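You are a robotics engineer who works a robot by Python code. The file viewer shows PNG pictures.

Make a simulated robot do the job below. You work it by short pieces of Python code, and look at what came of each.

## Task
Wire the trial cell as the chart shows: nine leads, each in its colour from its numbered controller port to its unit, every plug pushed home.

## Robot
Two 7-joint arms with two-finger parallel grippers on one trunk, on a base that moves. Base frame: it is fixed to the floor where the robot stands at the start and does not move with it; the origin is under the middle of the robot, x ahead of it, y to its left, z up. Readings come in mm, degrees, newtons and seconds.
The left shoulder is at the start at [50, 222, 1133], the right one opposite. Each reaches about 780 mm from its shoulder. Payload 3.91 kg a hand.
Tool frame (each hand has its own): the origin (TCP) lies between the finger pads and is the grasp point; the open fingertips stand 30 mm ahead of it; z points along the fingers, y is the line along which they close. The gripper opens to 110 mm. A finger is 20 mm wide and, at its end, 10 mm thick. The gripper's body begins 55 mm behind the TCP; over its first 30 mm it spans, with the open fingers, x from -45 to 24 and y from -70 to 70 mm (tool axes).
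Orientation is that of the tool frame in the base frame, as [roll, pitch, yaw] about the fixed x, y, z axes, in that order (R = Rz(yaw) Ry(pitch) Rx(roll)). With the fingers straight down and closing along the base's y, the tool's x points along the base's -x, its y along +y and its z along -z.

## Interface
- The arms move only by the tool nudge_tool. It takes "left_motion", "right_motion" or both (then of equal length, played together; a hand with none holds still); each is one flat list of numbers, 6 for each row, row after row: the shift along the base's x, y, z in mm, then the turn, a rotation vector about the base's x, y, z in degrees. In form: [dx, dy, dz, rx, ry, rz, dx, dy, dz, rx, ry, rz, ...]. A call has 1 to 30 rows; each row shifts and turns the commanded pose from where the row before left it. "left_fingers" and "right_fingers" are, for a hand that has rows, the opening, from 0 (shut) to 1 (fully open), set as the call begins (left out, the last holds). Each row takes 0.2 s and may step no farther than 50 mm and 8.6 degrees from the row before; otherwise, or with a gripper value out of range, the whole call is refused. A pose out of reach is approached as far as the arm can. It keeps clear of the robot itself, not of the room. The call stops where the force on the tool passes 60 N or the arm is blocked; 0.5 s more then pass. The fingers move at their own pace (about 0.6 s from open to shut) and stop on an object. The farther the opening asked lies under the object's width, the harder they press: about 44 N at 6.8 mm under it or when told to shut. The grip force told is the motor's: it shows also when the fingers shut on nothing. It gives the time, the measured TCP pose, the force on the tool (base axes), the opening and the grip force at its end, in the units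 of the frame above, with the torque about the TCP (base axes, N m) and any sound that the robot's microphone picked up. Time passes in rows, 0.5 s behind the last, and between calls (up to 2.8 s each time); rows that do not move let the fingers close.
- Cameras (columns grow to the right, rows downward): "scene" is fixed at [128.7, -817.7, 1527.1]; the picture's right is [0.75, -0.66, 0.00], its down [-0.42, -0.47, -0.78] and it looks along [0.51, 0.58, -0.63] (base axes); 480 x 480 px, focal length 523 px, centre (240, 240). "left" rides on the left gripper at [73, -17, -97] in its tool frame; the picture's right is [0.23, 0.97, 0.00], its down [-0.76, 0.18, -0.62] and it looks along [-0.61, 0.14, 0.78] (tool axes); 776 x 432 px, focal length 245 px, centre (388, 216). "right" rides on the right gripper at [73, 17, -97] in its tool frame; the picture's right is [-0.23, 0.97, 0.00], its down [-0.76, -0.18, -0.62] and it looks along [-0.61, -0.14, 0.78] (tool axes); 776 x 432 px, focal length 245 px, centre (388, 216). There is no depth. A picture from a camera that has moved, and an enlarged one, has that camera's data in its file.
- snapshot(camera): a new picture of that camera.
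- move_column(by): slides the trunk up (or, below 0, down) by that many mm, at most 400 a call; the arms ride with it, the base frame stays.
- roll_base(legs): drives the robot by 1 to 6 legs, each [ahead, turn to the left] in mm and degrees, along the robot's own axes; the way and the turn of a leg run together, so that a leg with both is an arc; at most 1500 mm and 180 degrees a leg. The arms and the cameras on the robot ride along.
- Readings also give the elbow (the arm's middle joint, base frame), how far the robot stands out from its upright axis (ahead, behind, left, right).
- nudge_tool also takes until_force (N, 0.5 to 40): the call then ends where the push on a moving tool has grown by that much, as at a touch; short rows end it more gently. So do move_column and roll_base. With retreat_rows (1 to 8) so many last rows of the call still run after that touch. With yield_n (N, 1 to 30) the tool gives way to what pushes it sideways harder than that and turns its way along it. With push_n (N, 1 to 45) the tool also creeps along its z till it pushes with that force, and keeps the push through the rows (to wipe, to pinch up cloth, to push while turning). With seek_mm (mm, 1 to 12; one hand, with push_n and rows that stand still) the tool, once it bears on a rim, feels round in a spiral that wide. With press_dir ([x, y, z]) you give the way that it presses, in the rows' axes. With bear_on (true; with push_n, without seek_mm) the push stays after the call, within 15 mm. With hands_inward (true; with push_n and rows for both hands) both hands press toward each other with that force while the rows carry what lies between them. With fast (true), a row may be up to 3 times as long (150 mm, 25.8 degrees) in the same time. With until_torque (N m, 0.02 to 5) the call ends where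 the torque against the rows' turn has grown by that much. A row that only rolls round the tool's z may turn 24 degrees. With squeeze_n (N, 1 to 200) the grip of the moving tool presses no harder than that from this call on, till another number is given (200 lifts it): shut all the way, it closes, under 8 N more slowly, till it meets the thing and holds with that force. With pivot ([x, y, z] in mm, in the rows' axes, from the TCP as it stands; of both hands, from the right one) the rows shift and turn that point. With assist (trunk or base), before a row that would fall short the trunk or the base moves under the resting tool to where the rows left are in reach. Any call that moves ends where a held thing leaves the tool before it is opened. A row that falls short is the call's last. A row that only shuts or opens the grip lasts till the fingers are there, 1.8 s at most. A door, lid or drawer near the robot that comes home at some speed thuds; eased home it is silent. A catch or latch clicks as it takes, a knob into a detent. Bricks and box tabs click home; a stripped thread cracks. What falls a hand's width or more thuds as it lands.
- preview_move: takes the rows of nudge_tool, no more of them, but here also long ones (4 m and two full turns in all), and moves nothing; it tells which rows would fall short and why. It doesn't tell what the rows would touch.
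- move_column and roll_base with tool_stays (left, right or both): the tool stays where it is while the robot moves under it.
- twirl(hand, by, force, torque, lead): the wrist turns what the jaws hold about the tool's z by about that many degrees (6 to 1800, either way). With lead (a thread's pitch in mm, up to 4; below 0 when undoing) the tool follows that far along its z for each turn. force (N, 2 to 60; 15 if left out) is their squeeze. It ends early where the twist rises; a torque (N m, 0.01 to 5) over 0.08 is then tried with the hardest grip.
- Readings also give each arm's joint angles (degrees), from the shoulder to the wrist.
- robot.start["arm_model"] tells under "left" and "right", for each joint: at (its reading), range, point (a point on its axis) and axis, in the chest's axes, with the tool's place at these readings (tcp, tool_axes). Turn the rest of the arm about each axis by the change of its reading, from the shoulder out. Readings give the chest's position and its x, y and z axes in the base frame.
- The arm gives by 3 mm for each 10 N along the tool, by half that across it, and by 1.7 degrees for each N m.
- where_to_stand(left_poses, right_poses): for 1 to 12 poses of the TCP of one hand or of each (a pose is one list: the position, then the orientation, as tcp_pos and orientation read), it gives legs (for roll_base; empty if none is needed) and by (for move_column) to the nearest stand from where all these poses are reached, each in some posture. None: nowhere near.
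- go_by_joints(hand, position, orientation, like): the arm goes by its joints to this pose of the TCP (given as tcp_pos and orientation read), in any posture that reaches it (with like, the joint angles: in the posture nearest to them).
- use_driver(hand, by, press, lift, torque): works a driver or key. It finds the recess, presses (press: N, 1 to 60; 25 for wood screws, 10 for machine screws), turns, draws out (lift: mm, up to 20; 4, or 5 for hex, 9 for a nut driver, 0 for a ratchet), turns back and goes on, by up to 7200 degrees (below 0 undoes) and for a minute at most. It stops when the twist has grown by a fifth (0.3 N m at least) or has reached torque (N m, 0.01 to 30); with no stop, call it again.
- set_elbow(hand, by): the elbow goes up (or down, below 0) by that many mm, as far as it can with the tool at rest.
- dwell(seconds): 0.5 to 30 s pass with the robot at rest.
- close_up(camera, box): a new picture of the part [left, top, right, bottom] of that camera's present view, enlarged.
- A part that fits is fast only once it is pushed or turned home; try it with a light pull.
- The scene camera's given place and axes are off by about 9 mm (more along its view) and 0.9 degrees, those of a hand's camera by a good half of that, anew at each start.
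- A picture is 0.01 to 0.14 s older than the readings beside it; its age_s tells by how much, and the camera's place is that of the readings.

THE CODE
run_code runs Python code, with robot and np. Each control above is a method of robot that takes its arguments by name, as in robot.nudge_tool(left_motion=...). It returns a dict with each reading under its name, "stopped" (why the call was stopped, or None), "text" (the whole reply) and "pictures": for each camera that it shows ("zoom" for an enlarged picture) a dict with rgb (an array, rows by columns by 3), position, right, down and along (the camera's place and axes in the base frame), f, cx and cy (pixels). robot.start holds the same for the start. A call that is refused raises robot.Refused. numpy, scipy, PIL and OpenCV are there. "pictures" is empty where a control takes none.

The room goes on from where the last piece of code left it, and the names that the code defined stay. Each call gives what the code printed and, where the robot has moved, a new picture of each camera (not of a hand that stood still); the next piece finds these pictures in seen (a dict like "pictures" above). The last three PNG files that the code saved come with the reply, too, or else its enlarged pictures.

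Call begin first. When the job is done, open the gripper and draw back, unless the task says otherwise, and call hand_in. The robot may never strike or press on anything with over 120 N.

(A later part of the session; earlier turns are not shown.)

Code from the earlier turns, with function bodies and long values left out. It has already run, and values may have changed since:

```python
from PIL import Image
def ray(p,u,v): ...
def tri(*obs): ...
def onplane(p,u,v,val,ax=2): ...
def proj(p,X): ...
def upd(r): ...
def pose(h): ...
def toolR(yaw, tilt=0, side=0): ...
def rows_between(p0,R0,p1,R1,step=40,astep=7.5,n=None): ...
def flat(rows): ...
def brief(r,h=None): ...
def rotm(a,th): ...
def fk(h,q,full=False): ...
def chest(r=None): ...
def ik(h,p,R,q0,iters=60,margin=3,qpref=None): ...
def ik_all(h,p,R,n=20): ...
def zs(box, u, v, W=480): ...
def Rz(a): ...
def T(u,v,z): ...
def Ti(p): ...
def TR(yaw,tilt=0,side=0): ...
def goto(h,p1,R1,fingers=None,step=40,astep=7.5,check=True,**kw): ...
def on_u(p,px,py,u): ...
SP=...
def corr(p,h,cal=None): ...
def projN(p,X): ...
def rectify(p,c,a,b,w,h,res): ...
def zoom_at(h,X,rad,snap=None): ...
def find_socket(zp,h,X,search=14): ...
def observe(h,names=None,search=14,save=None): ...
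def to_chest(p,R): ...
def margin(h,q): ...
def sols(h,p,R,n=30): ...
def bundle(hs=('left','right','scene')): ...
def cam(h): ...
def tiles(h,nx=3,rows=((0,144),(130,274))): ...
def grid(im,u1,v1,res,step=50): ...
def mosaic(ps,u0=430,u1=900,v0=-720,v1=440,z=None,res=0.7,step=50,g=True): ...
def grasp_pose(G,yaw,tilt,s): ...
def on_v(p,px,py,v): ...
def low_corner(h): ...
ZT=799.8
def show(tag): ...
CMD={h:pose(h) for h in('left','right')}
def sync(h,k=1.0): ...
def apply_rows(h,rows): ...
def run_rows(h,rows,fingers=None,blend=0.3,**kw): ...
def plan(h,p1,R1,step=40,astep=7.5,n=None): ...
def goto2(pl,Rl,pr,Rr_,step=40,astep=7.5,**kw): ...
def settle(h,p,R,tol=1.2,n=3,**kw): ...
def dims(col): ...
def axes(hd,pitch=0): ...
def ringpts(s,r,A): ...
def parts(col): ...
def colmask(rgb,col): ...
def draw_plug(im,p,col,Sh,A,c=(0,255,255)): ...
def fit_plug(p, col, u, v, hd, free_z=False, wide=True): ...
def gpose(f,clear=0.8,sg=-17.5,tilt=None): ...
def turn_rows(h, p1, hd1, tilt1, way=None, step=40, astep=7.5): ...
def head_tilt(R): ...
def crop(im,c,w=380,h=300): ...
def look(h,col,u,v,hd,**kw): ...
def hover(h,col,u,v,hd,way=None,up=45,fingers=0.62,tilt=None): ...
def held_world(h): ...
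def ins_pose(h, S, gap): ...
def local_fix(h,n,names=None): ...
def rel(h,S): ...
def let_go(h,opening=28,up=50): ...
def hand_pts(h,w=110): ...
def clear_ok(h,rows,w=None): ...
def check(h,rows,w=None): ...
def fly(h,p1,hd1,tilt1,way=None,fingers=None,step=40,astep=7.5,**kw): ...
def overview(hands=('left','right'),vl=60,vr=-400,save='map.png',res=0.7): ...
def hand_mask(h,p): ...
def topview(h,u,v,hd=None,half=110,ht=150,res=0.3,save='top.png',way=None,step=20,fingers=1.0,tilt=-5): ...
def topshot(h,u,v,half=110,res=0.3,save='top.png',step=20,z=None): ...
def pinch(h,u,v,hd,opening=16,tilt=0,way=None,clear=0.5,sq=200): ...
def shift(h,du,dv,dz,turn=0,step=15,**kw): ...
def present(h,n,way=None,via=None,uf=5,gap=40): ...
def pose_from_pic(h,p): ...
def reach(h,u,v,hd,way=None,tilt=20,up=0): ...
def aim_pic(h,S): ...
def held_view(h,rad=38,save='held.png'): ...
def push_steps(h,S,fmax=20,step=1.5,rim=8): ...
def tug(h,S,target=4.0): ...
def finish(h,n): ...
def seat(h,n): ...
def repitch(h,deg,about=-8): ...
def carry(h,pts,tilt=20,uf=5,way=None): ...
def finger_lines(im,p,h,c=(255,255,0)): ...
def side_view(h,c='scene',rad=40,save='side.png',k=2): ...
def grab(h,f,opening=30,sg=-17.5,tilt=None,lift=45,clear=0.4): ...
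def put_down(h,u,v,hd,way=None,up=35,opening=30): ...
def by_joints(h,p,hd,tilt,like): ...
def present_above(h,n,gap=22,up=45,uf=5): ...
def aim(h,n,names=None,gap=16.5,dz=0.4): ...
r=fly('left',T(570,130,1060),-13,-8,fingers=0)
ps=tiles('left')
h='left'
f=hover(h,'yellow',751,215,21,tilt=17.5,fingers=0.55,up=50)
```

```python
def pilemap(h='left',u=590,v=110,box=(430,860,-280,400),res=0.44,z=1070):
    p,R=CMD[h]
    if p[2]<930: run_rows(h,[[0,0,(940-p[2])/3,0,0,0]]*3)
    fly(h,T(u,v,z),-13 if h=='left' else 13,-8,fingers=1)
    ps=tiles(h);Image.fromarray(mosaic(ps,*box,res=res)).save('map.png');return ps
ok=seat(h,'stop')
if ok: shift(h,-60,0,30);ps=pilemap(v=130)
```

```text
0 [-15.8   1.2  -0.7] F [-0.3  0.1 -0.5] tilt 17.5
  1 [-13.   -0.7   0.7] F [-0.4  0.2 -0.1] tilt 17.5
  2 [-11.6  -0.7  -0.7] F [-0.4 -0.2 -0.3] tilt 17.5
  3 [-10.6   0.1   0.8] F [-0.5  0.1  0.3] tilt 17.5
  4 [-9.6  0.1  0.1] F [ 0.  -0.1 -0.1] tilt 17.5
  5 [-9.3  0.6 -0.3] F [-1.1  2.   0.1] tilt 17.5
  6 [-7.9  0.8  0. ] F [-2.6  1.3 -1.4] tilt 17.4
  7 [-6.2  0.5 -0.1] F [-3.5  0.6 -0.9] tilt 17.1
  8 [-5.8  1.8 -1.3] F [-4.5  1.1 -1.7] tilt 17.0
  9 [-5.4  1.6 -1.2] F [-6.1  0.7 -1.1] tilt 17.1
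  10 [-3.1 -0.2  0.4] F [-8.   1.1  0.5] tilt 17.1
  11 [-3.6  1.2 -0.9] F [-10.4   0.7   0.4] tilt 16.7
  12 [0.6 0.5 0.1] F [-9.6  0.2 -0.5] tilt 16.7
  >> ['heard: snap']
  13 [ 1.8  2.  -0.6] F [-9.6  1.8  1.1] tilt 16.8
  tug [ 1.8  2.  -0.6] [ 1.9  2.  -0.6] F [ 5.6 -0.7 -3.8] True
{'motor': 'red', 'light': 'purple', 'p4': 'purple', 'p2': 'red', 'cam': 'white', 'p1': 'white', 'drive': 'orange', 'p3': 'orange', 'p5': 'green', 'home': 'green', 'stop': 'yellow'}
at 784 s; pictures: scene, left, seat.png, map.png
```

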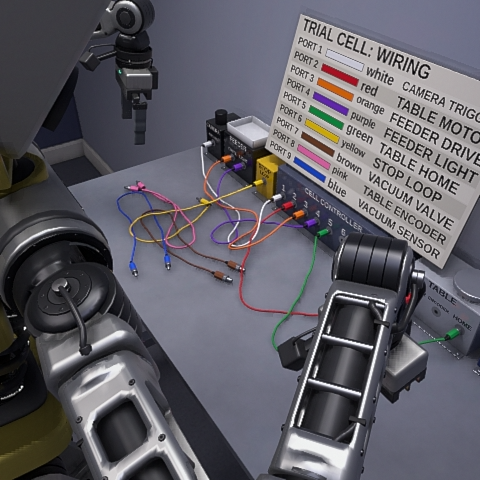

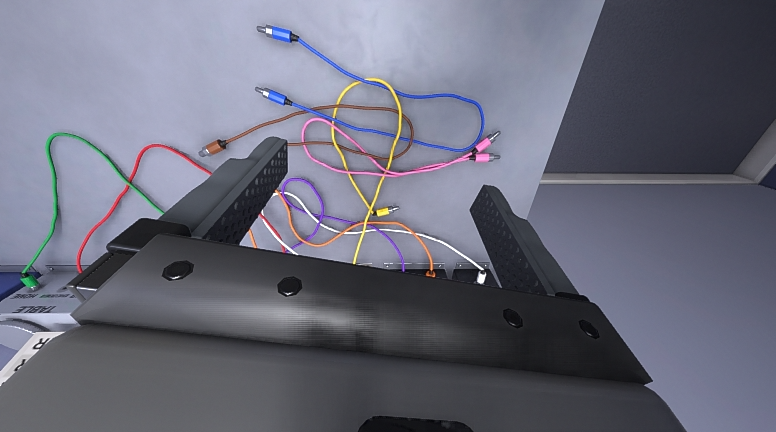

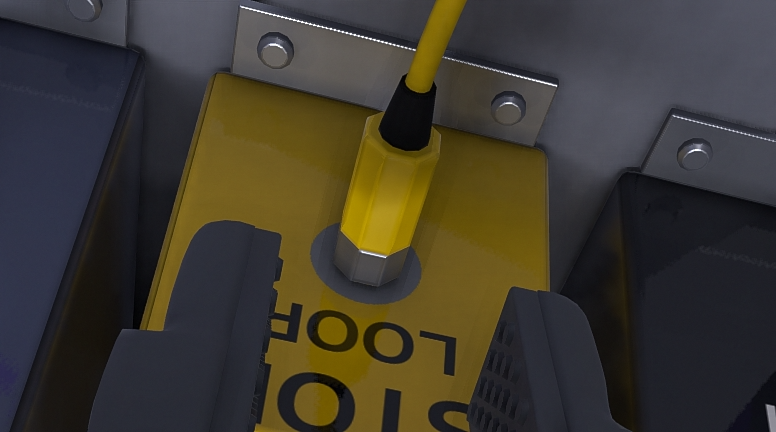

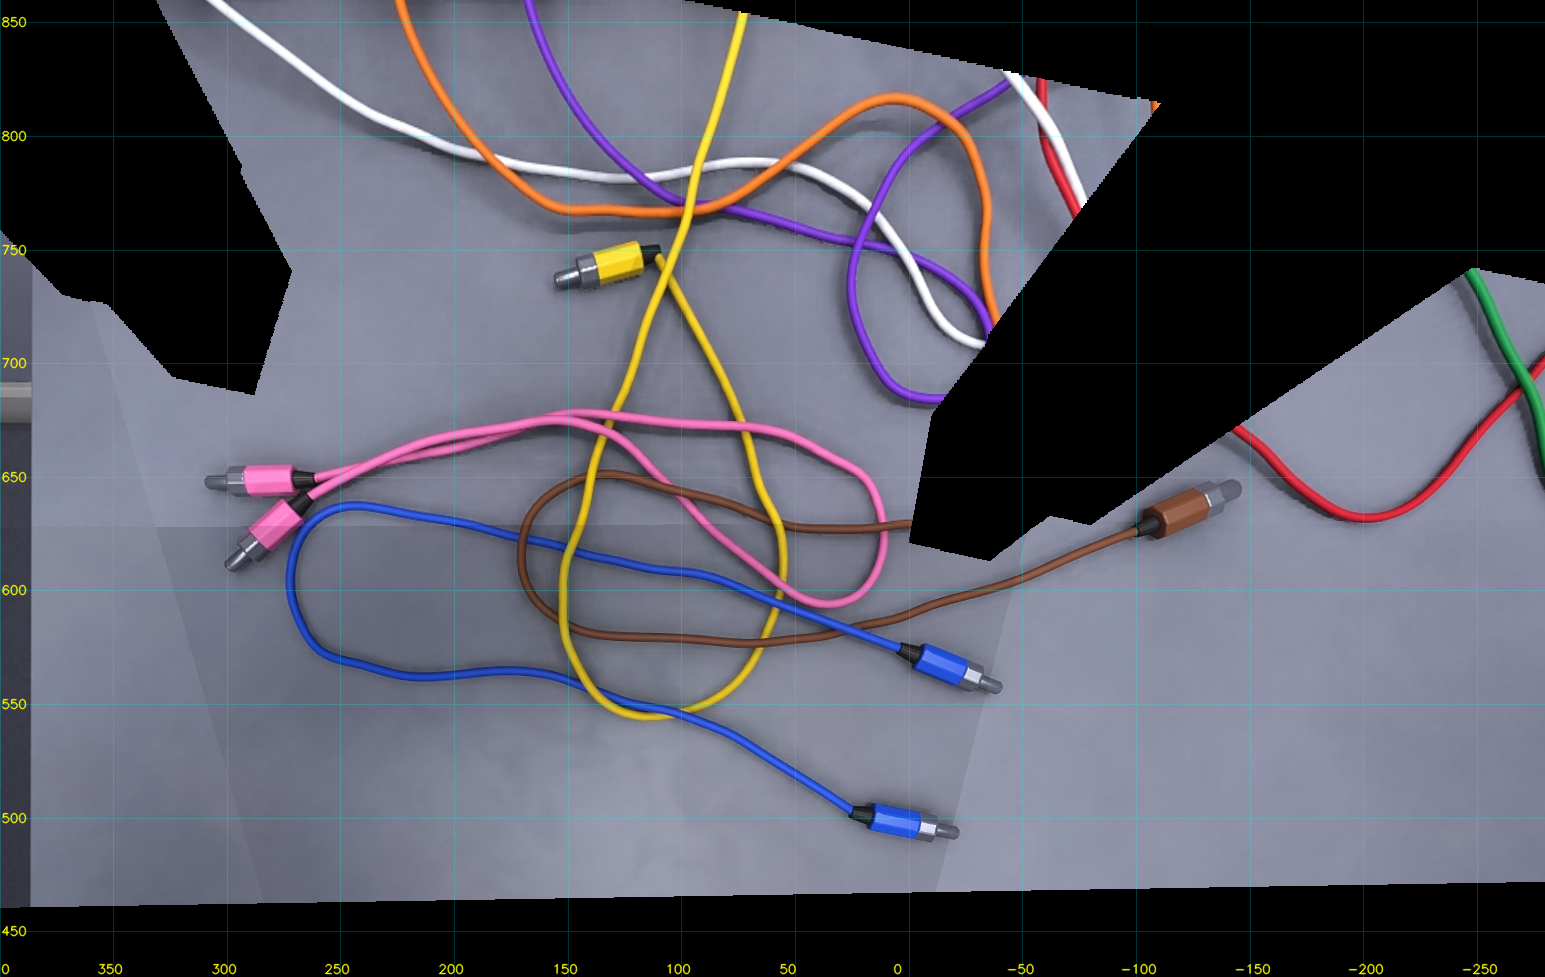

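```python
r=pinch(h,708,88,27,opening=16,sq=15)
if r and 1.5<r[h+'_gripper_width']<5:
    r=shift(h,0,0,6);r=shift(h,-6,-40,8,turn=-10,until_force=4);r=shift(h,-8,-42,4,turn=10,until_force=4);brief(r,h)
    z=robot.close_up(camera='scene',box=[110,150,270,290])
```

```text
corner above table -0.7 err [-1.1 -1.4 -1.2]
width 3.1 grip 17.2 F [0.3, -0.7, -0.1]
  left p [686.5, -79.1, 848.1] o [-179.9, 0.0, -160.3] F [-0.4, -0.3, -0.5] w 3.1 g 16.9 q [93.3, 43.0, -112.7, 102.7, 87.9, -69.5, 86.6]
at 796 s; pictures: scene, left, 1319_zoom.png
```

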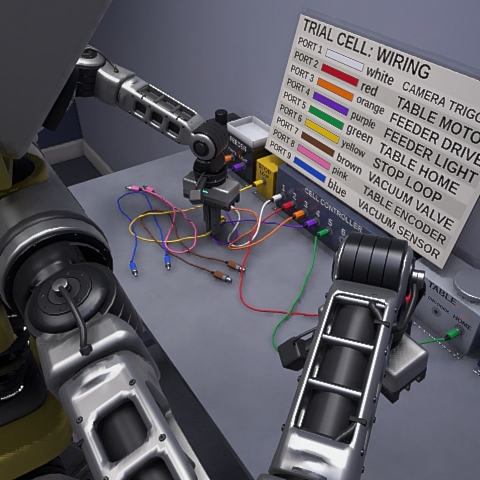

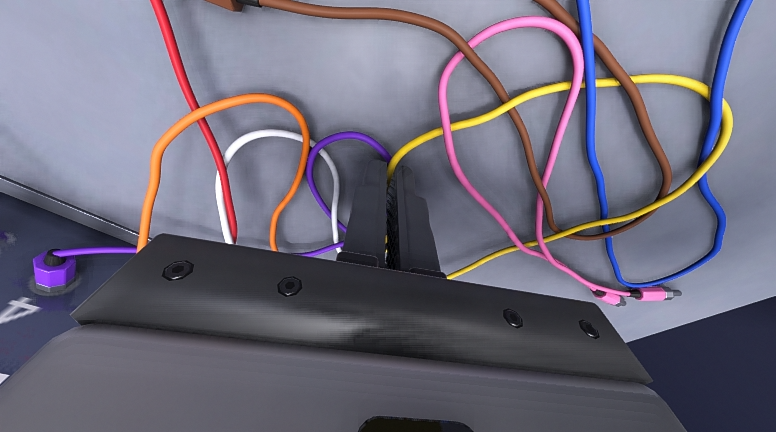

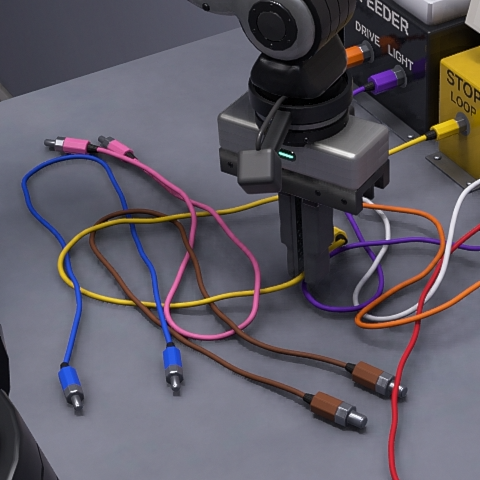

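```python
r=shift(h,-16,32,-4,turn=0,until_force=4);r=shift(h,0,0,-10,until_force=2.5)
r=run_rows(h,[[0]*6]*2,fingers=18/110,squeeze_n=200);r=shift(h,0,0,60)
zp,sn=topview('left',700,60,half=100,ht=120,res=0.27,step=20)
```

```text
at 803 s; pictures: scene, left, top.png
```

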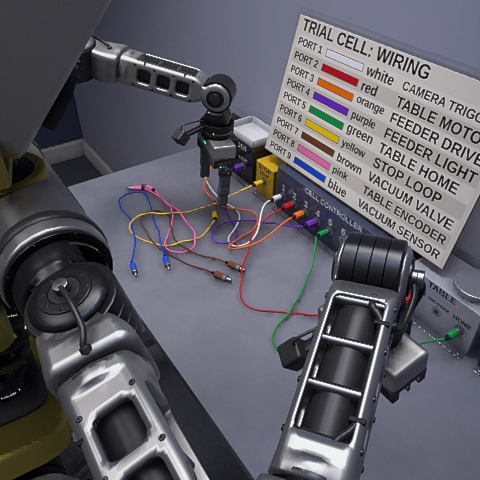

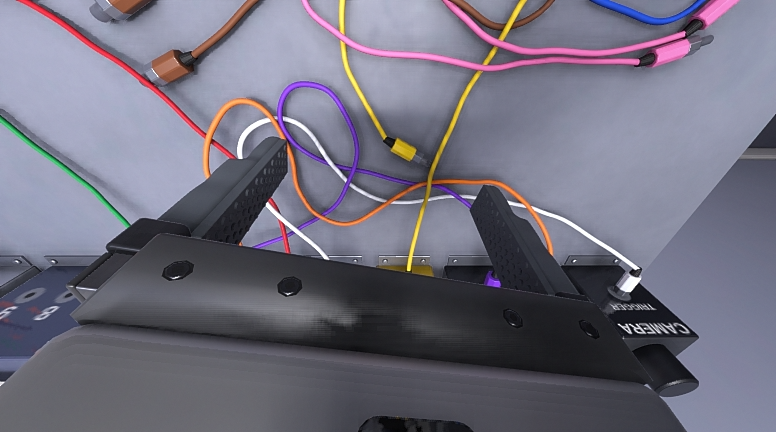

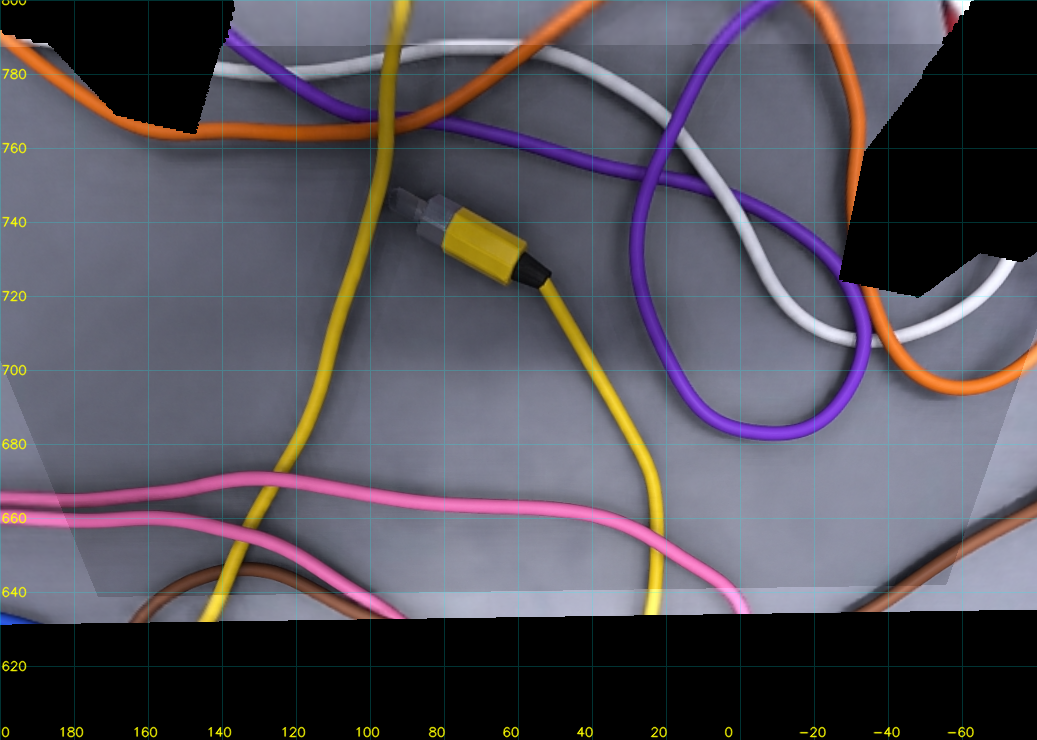

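```python
f=hover(h,'yellow',732,68,62,tilt=17.5,fingers=0.55,up=50)
if grab(h,f,opening=22,lift=45):
    held_view(h)
    carry(h,[(735,-10,90,25),(760,-110,100,0)],tilt=18)
    z=robot.close_up(camera='scene',box=[100,160,330,330])
```

```text
plug yellow [732.9  68.1  62.8]
err above [ 0.2 -0.6 -1.2]
STOP stopped in row 7 (left hand): the force on the tool changed by as much as was asked; the commanded pose now lies on the row's line, as far along as the tool got
corner above table 0.3 err [-0.2 -0.2 -0.1] Fz -0.4
width 10.9 grip 40.1 F [-0.6, 0.1, -0.8] Sh in tool [-16.8   0.   32.4]
lifted: width 10.9 F [1.0, 0.4, -0.1]
(735, -10, 90, 25) F [0.4 0.8 0.5] w 10.9 q7 96.0
(760, -110, 100, 0) F [ 0.3  0.5 -0.7] w 10.9 q7 74.2
at 823 s; pictures: scene, left, look.png, held.png
```

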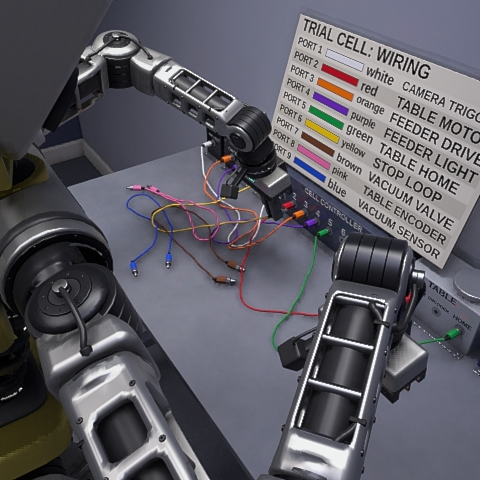

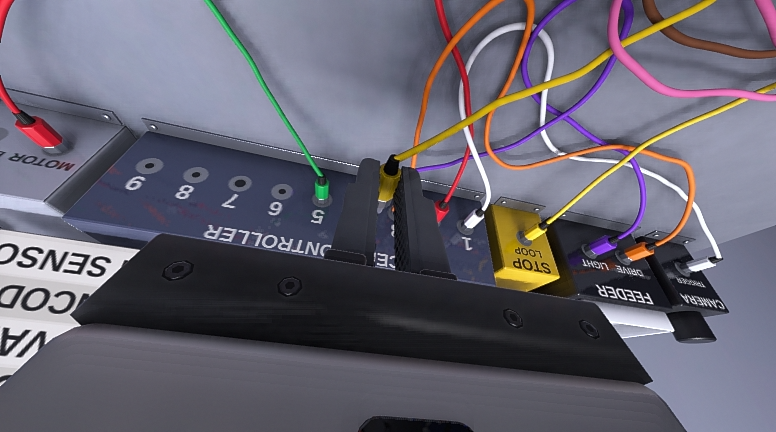

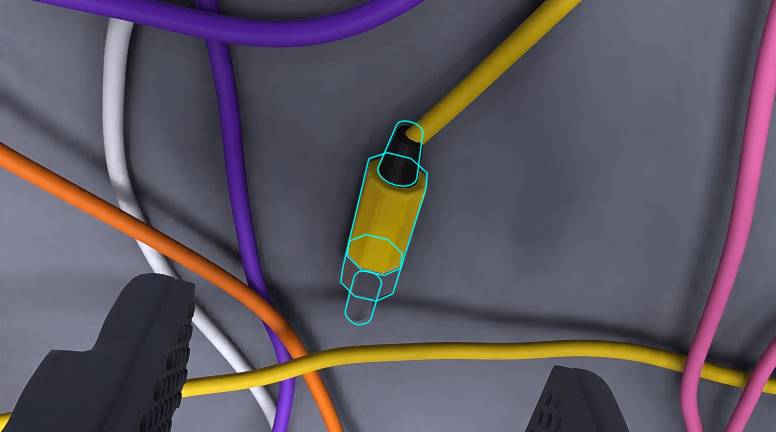

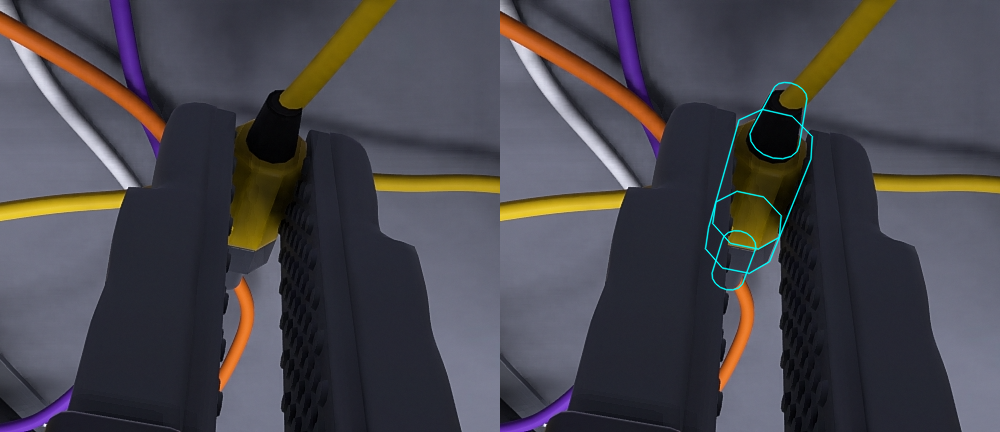

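```python
r=fly('right',T(540,-650,1000),0,10)
if present_above(h,'p6',gap=24,up=40): aim(h,'p6');side_view(h,k=3)
```

```text
F [-1.  -0.2  0.1] w 10.9 q [89.5, 1.5, -107.4, 60.0, 82.4, -65.9, 63.2]
left {'p7': ([-1.4, 0.2], np.float64(9.9)), 'p8': ([-1.8, -0.3], np.float64(7.0))}
local fix [-0.2 -1.5  0.1]
rel [-17.2   0.8   0.1]
at 832 s; pictures: scene, right, left, aim.png, side.png
```

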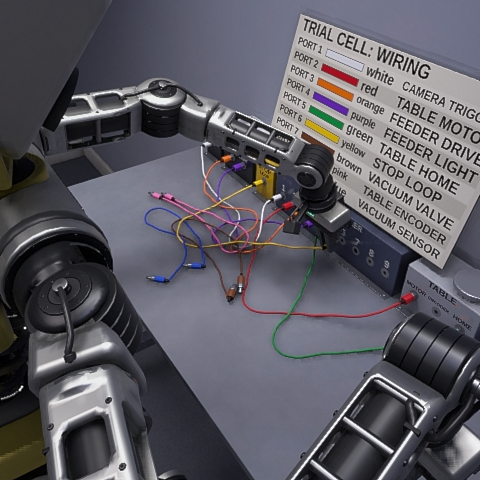

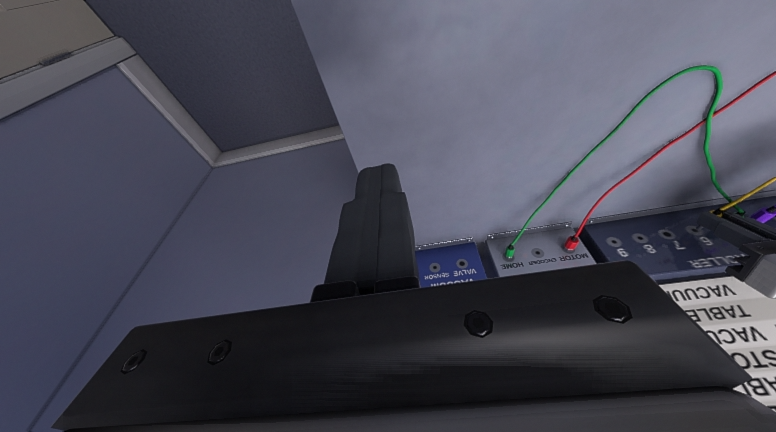

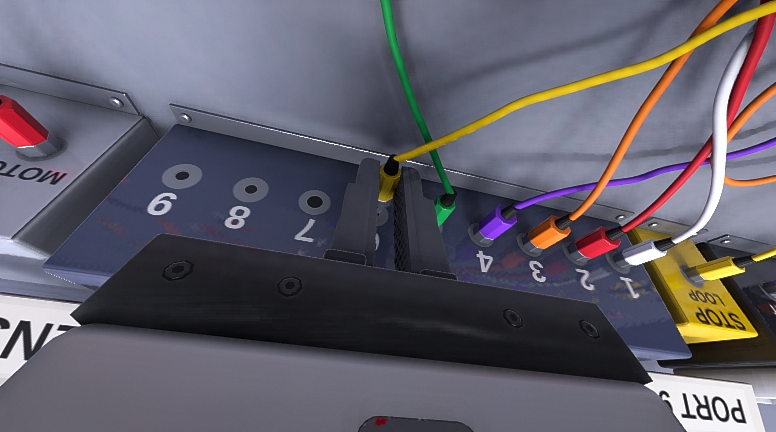

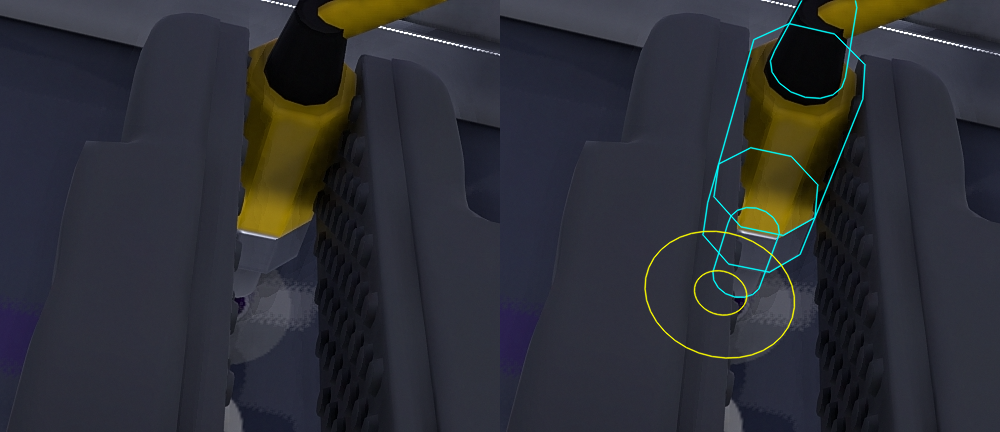

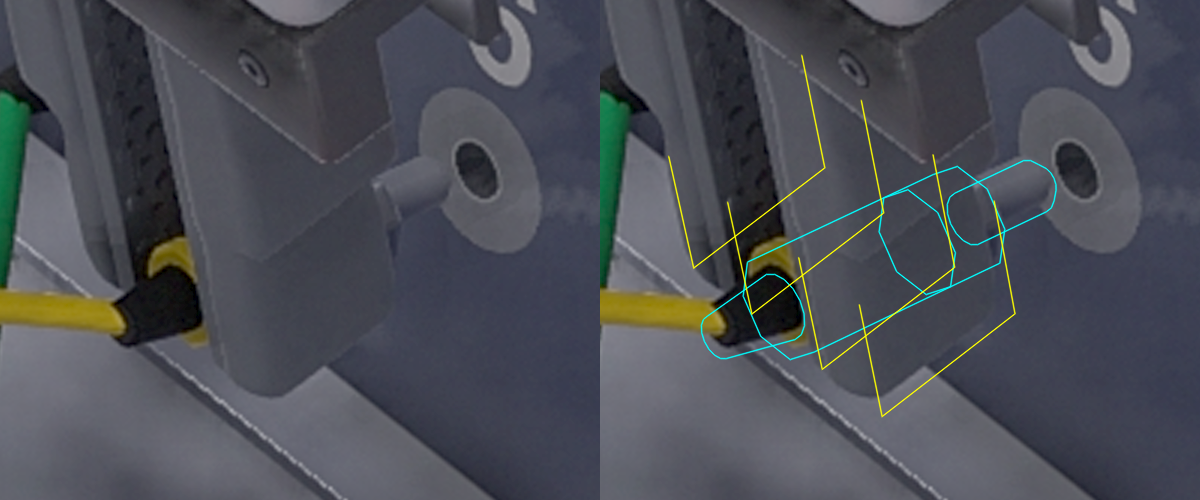

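```python
shift(h,0,-1.2,-0.2,blend=0)
ok=seat(h,'p6')
if ok: shift(h,-60,0,30);ps=pilemap(v=30,box=(440,860,-330,330))
```

```text
0 [-13.3  -0.2  -1.9] F [-0.3  0.2 -0.3] tilt 17.5
  1 [-12.4  -1.5  -0.2] F [-0.6  0.3 -0.4] tilt 17.5
  2 [-11.2  -0.1  -0.4] F [ 0.1  0.8 -0. ] tilt 17.5
  3 [-10.1  -0.1  -2. ] F [-0.6  0.8 -0.2] tilt 17.4
  4 [-9.2  0.4 -0.4] F [-2.8  1.6  1.6] tilt 17.5
  5 [-9.3  0.2  0. ] F [-3.6  1.4  1.6] tilt 17.4
  6 [-7.2 -0.1  0.4] F [-4.   1.1  1.8] tilt 17.4
  7 [-6.2  0.1 -1. ] F [-5.6  2.6  2.6] tilt 17.1
  8 [-5.7  0.1 -0.9] F [-7.6  2.4  2.7] tilt 17.2
  9 [-5.3  1.4 -0.4] F [-10.3   2.6   3.3] tilt 17.0
  10 [-4.4  0.4  0.2] F [-10.8   2.7   3.3] tilt 16.9
  11 [-3.1  0.6 -1.1] F [-9.2  1.8  1.1] tilt 16.8
  >> ['heard: snap']
  12 [-0.3  1.1  0.5] F [-9.3  2.5  1.2] tilt 16.8
  tug [-0.3  1.1  0.5] [-0.3  1.1  0.4] F [ 5.7 -1.7 -3. ] True
{'motor': 'red', 'light': 'purple', 'p4': 'purple', 'p2': 'red', 'cam': 'white', 'p1': 'white', 'drive': 'orange', 'p3': 'orange', 'p5': 'green', 'home': 'green', 'stop': 'yellow', 'p6': 'yellow'}
at 852 s; pictures: scene, left, seat.png, map.png
```

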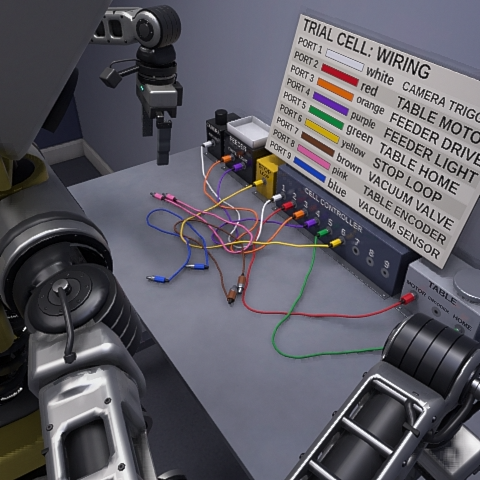

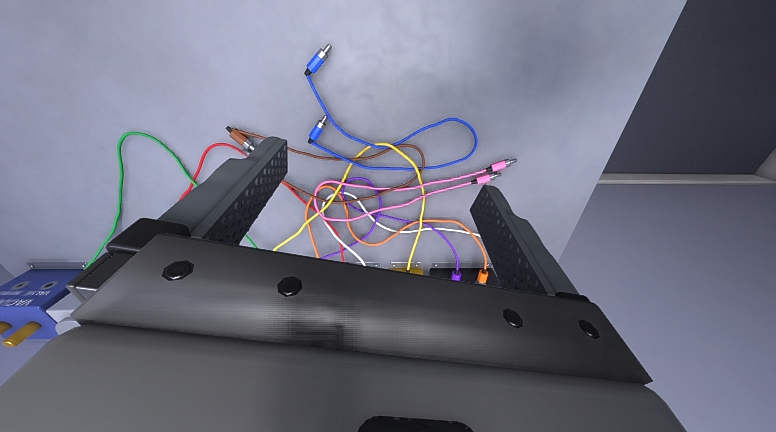

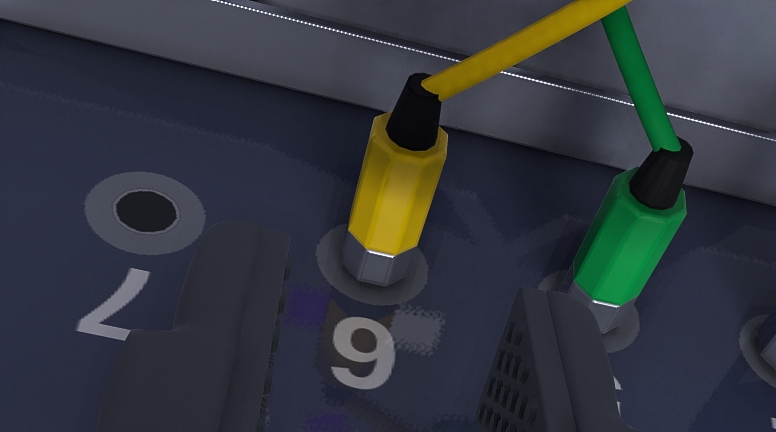

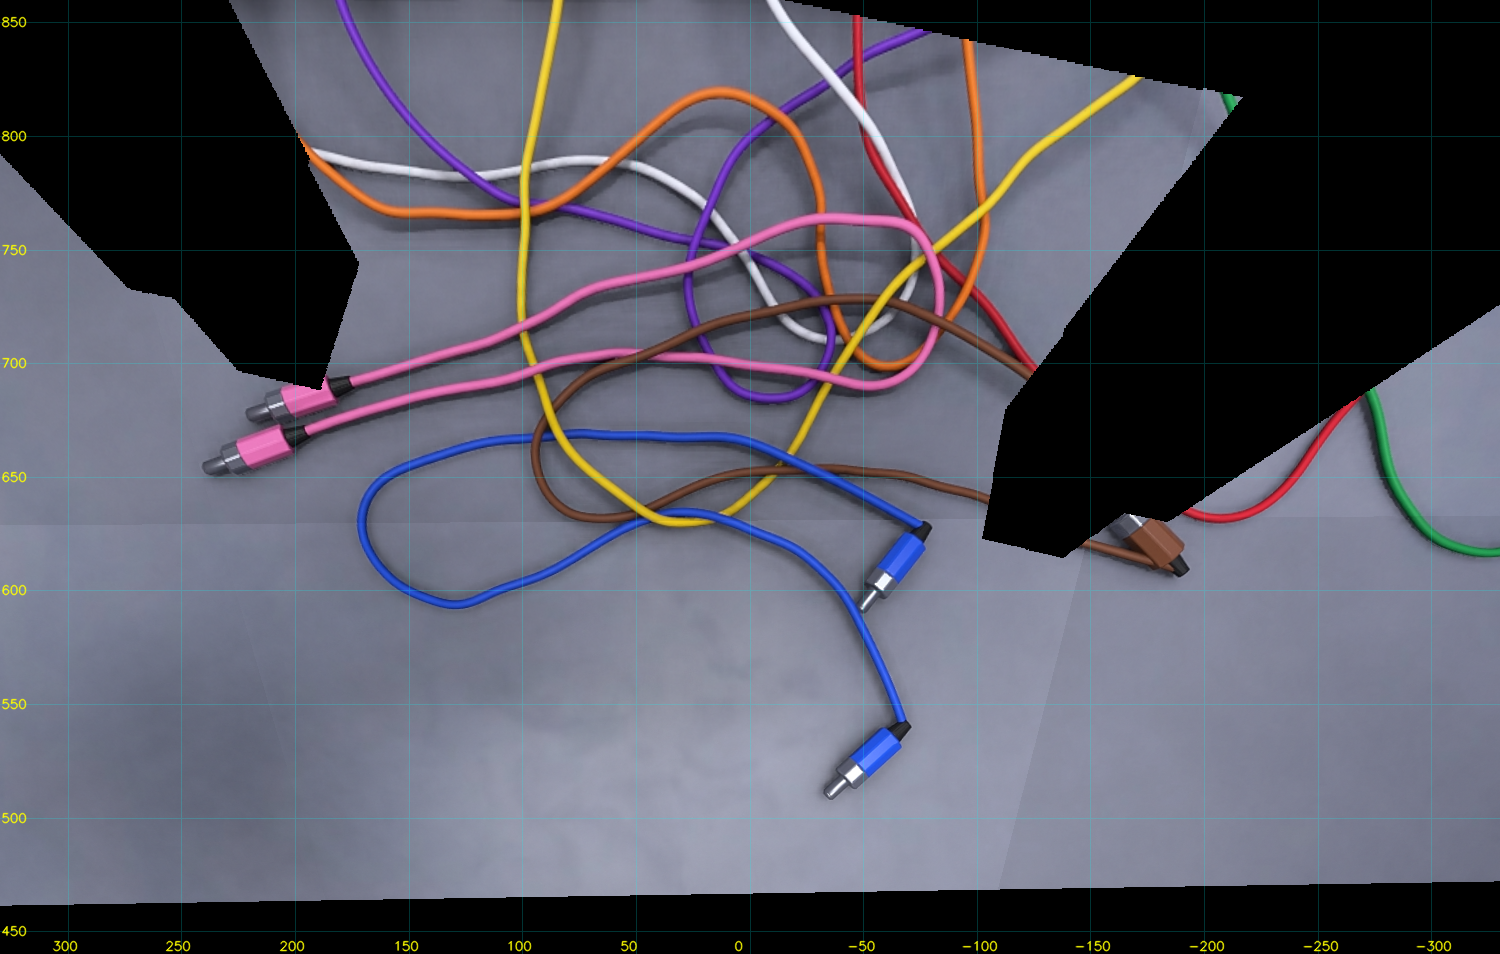

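```python
zp,sn=topview('left',630,-120,half=110,ht=170,res=0.27,step=20)
```

```text
at 853 s; pictures: scene, left, top.png
```

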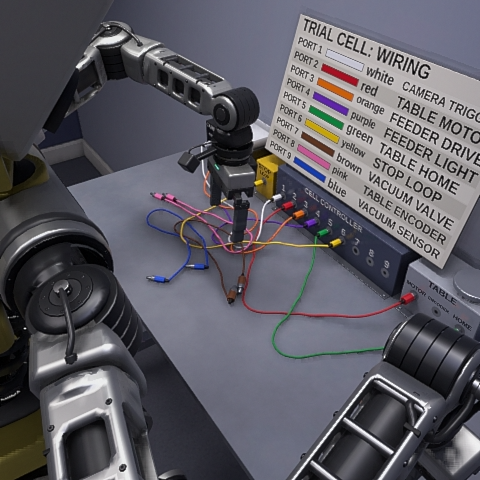

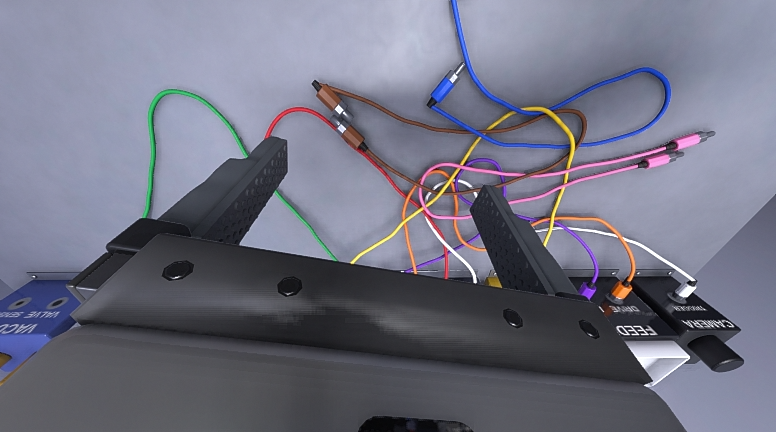

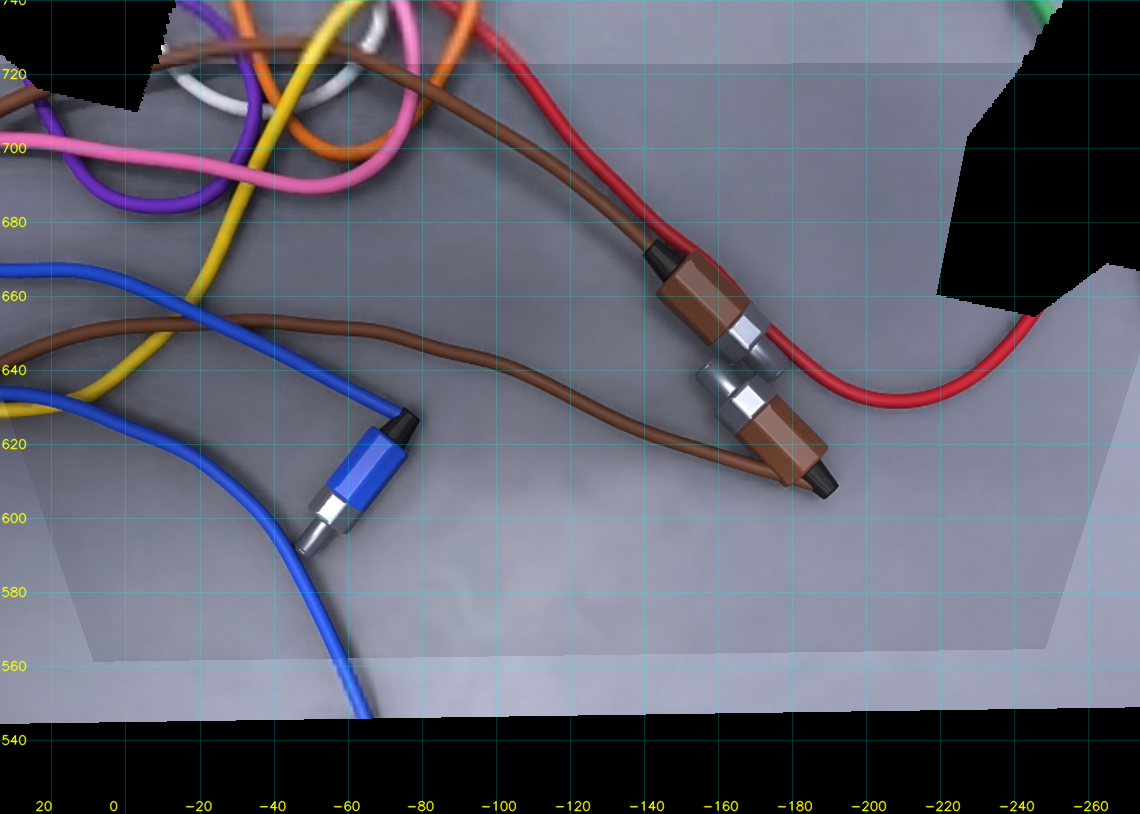

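```python
def drag(h,u,v,hd,moves,opening=16,way=None):
    r=pinch(h,u,v,hd,opening=opening,sq=15,way=way)
    if r and 1.5<r[h+'_gripper_width']<5:
        r=shift(h,0,0,4)
        for m in moves:
            r=shift(h,*m[:3],turn=m[3] if len(m)>3 else 0,until_force=4)
            print('  drag F',Ti(r[h+'_force']),'w',r[h+'_gripper_width'])
            if r['stopped']: break
        d=low_corner(h)-ZT
        if d>6: shift(h,0,0,-(d-4),until_force=2.5)
    else: print('no cable in the fingers')
    run_rows(h,[[0]*6]*2,fingers=18/110,squeeze_n=200);shift(h,0,0,50)
h='left'
drag(h,622,-143,-108,[(-62,-5,0,-10)])
drag(h,631,-209,-90,[(30,-48,6,10)])
zp,sn=topview('left',620,-150,half=110,ht=170,res=0.27,step=20)
```

```text
STOP stopped in row 4 (left hand): the force on the tool changed by as much as was asked; the commanded pose now lies on the row's line, as far along as the tool got
blocked at 10.682592408942469
no cable in the fingers
corner above table 0.3 err [ 0.2  0.4 -0.1]
width 3.3 grip 15.7 F [-0.6, 0.3, -0.2]
  drag F [2.  1.5 0.5] w 3.3
at 875 s; pictures: scene, left, top.png
```

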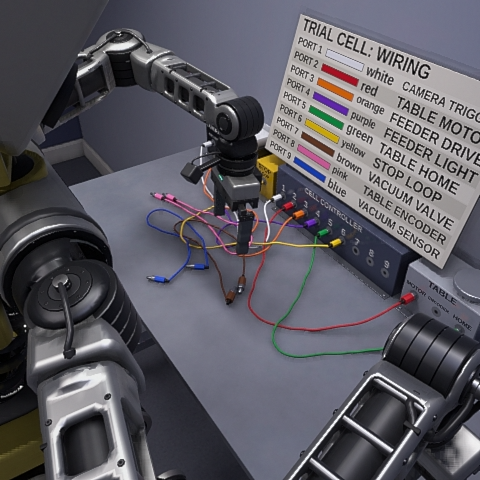

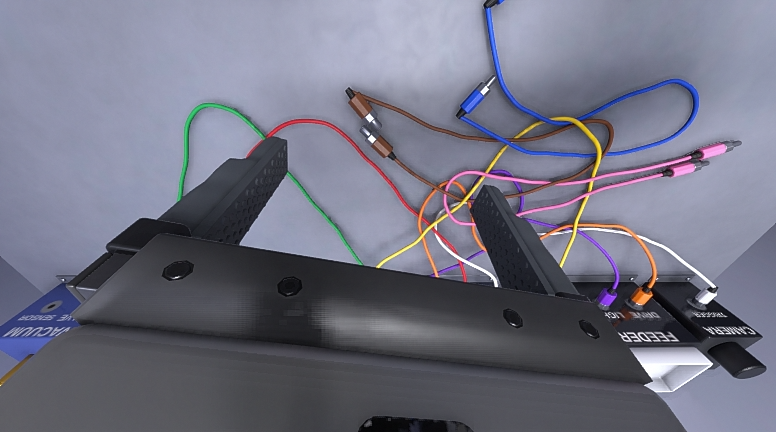

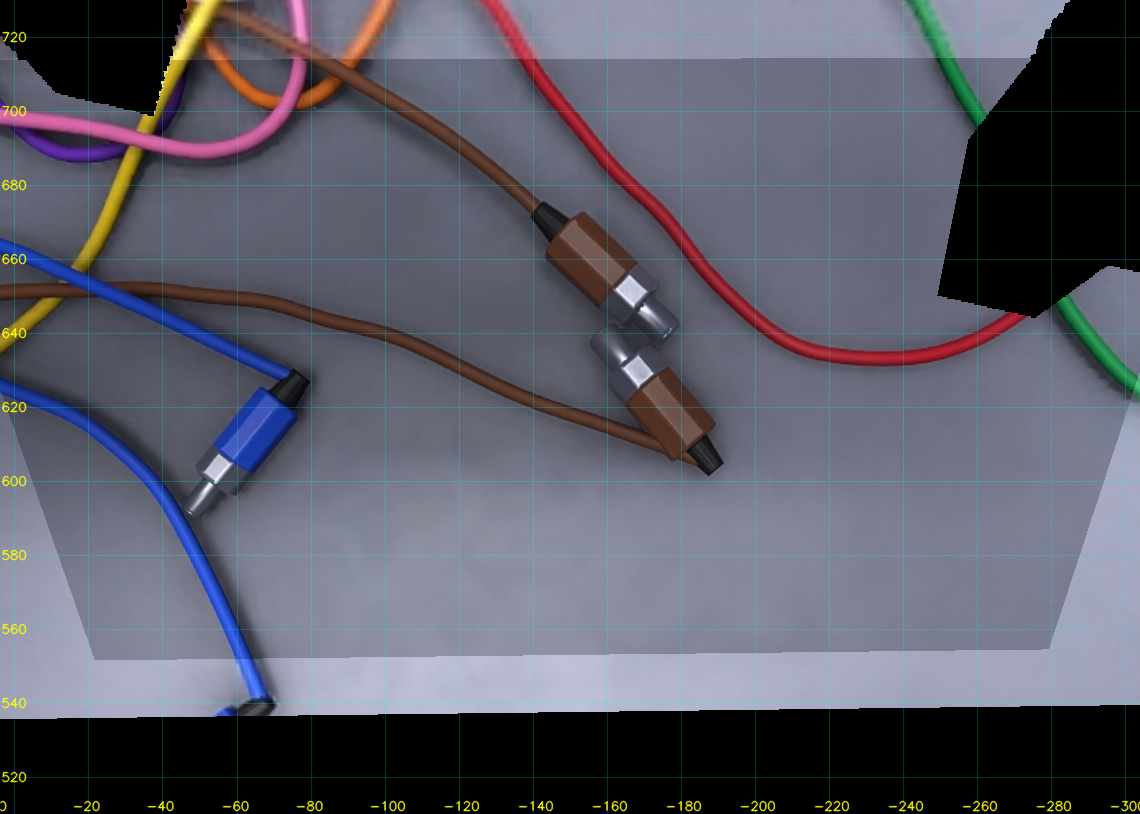

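```python
drag(h,629,-122,-115,[(-65,-8,0,-10)])
zp,sn=topview('left',610,-130,half=110,ht=170,res=0.27,step=20)
```

```text
corner above table -0.1 err [-1.1  1.3 -0.6]
width 3.4 grip 17.4 F [0.1, -0.2, -0.1]
  drag F [ 0.8  0.3 -0.2] w 3.4
at 892 s; pictures: scene, left, top.png
```

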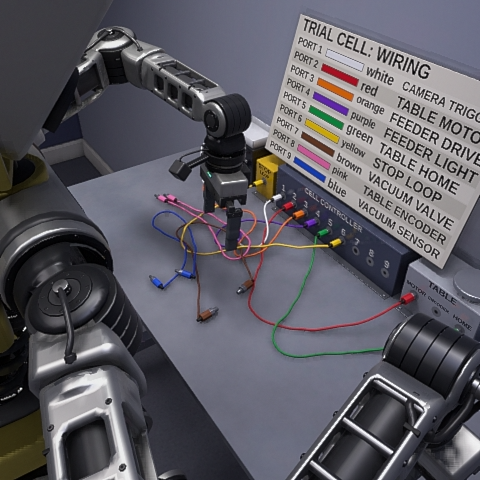

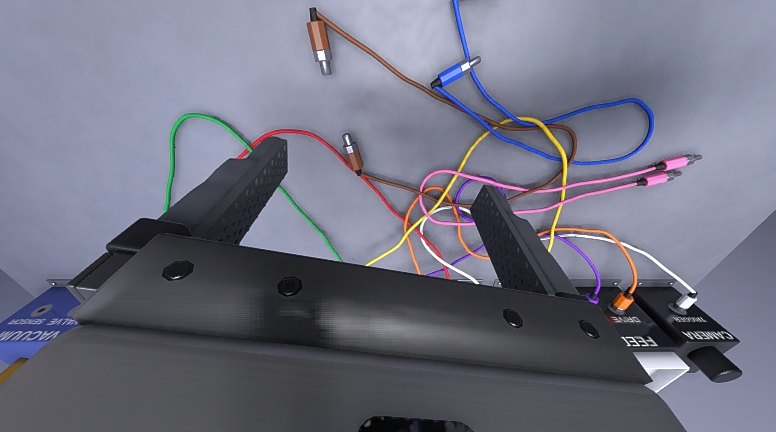

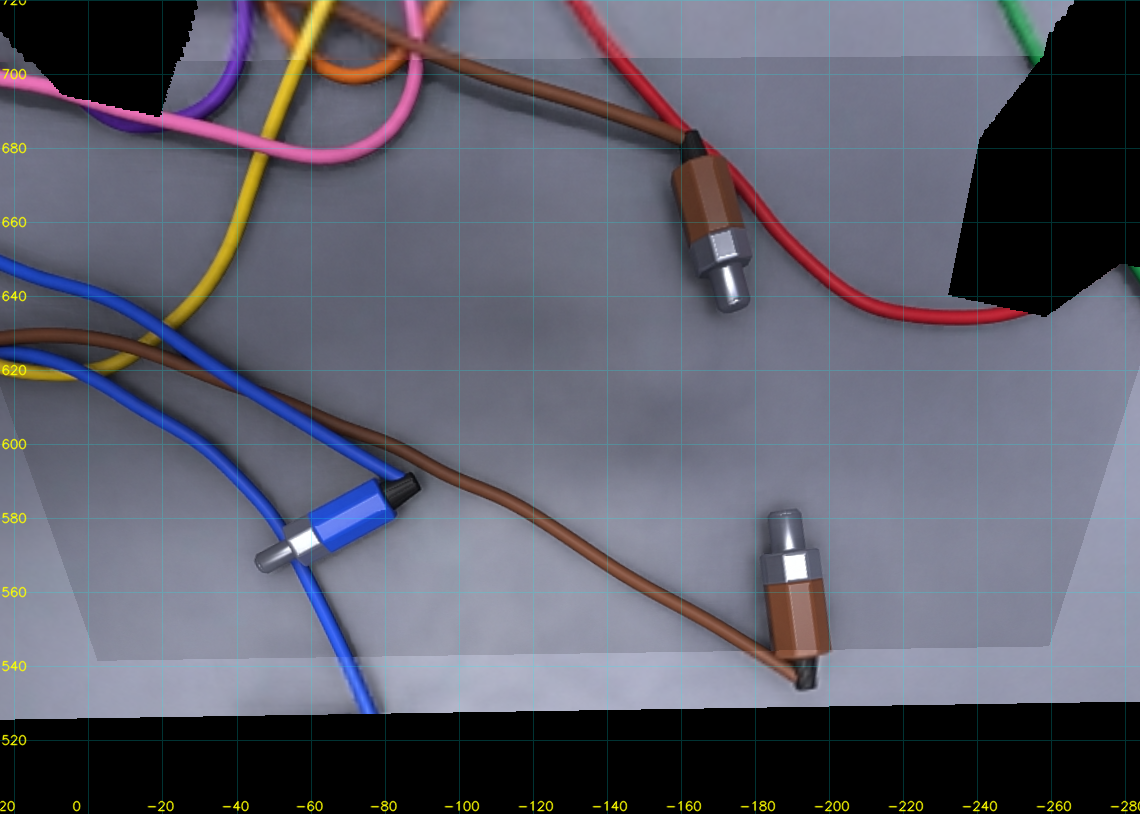

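```python
drag(h,697,-114,-107,[(-42,8,0,-12)],opening=15)
zp,sn=topview('left',610,-130,half=110,ht=170,res=0.27,step=20)
```

```text
STOP stopped in row 2 (left hand): the force on the tool changed by as much as was asked; the commanded pose now lies on the row's line, as far along as the tool got
corner above table 1.0 err [ 0.2 -0.4  0.6]
width 3.4 grip 13.9 F [-0.2, 0.2, 0.1]
  drag F [ 0.  -0.9 -0.1] w 3.4
at 909 s; pictures: scene, top.png
```

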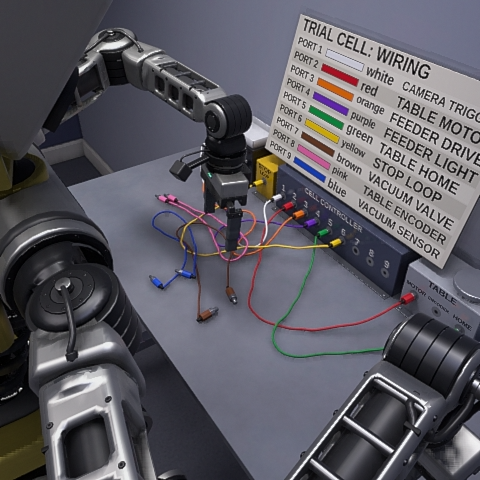

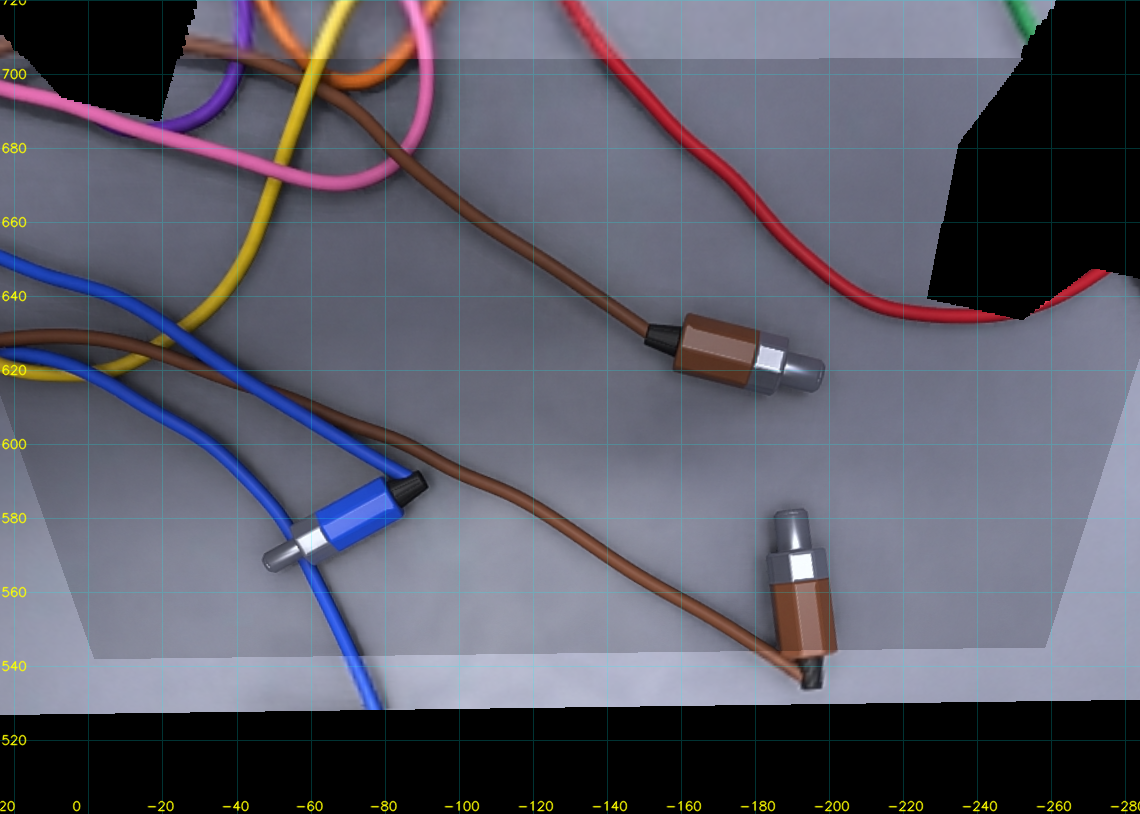

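```python
p,R=grasp_pose(SP['p7']-T(10,0,0),0,20,3)
print(robot.preview_move(left_motion=flat(turn_rows('left',p,0,20,step=60)))['text'].split('\n')[0])
f=hover(h,'brown',625,-169,-102)
if grab(h,f,opening=28,lift=45):
    held_view(h)
    if carry(h,[(700,-205,70,-50),(770,-230,70,-5)]) and present_above(h,'p7',gap=24,up=35): aim(h,'p7');side_view(h,k=3)
```

```text
every row is in reach
plug brown [ 624.  -168.4  -98.2]
err above [-0.1  1.1  1.4]
corner above table 1.6 err [1.2 0.9 1.2] Fz -0.5
width 13.6 grip 43.9 F [0.5, 0.0, -0.6] Sh in tool [-17.    0.   32.7]
lifted: width 13.6 F [-0.2, -0.4, 0.7]
(700, -205, 70, -50) F [-0.2 -0.  -0.4] w 13.6 q7 34.6
(770, -230, 70, -5) F [-0.4 -0.8 -0.1] w 13.6 q7 72.8
F [0.1 0.5 0.1] w 13.6 q [83.6, -4.5, -97.7, 54.1, 71.0, -70.9, 63.6]
left {'p8': ([-1.3, -0.5], np.float64(7.1)), 'p9': ([-1.6, -0.4], np.float64(7.1))}
local fix [-0.2 -1.3 -0.3]
rel [-16.5  -0.8   0.5]
at 932 s; pictures: scene, left, held.png, aim.png, side.png
```

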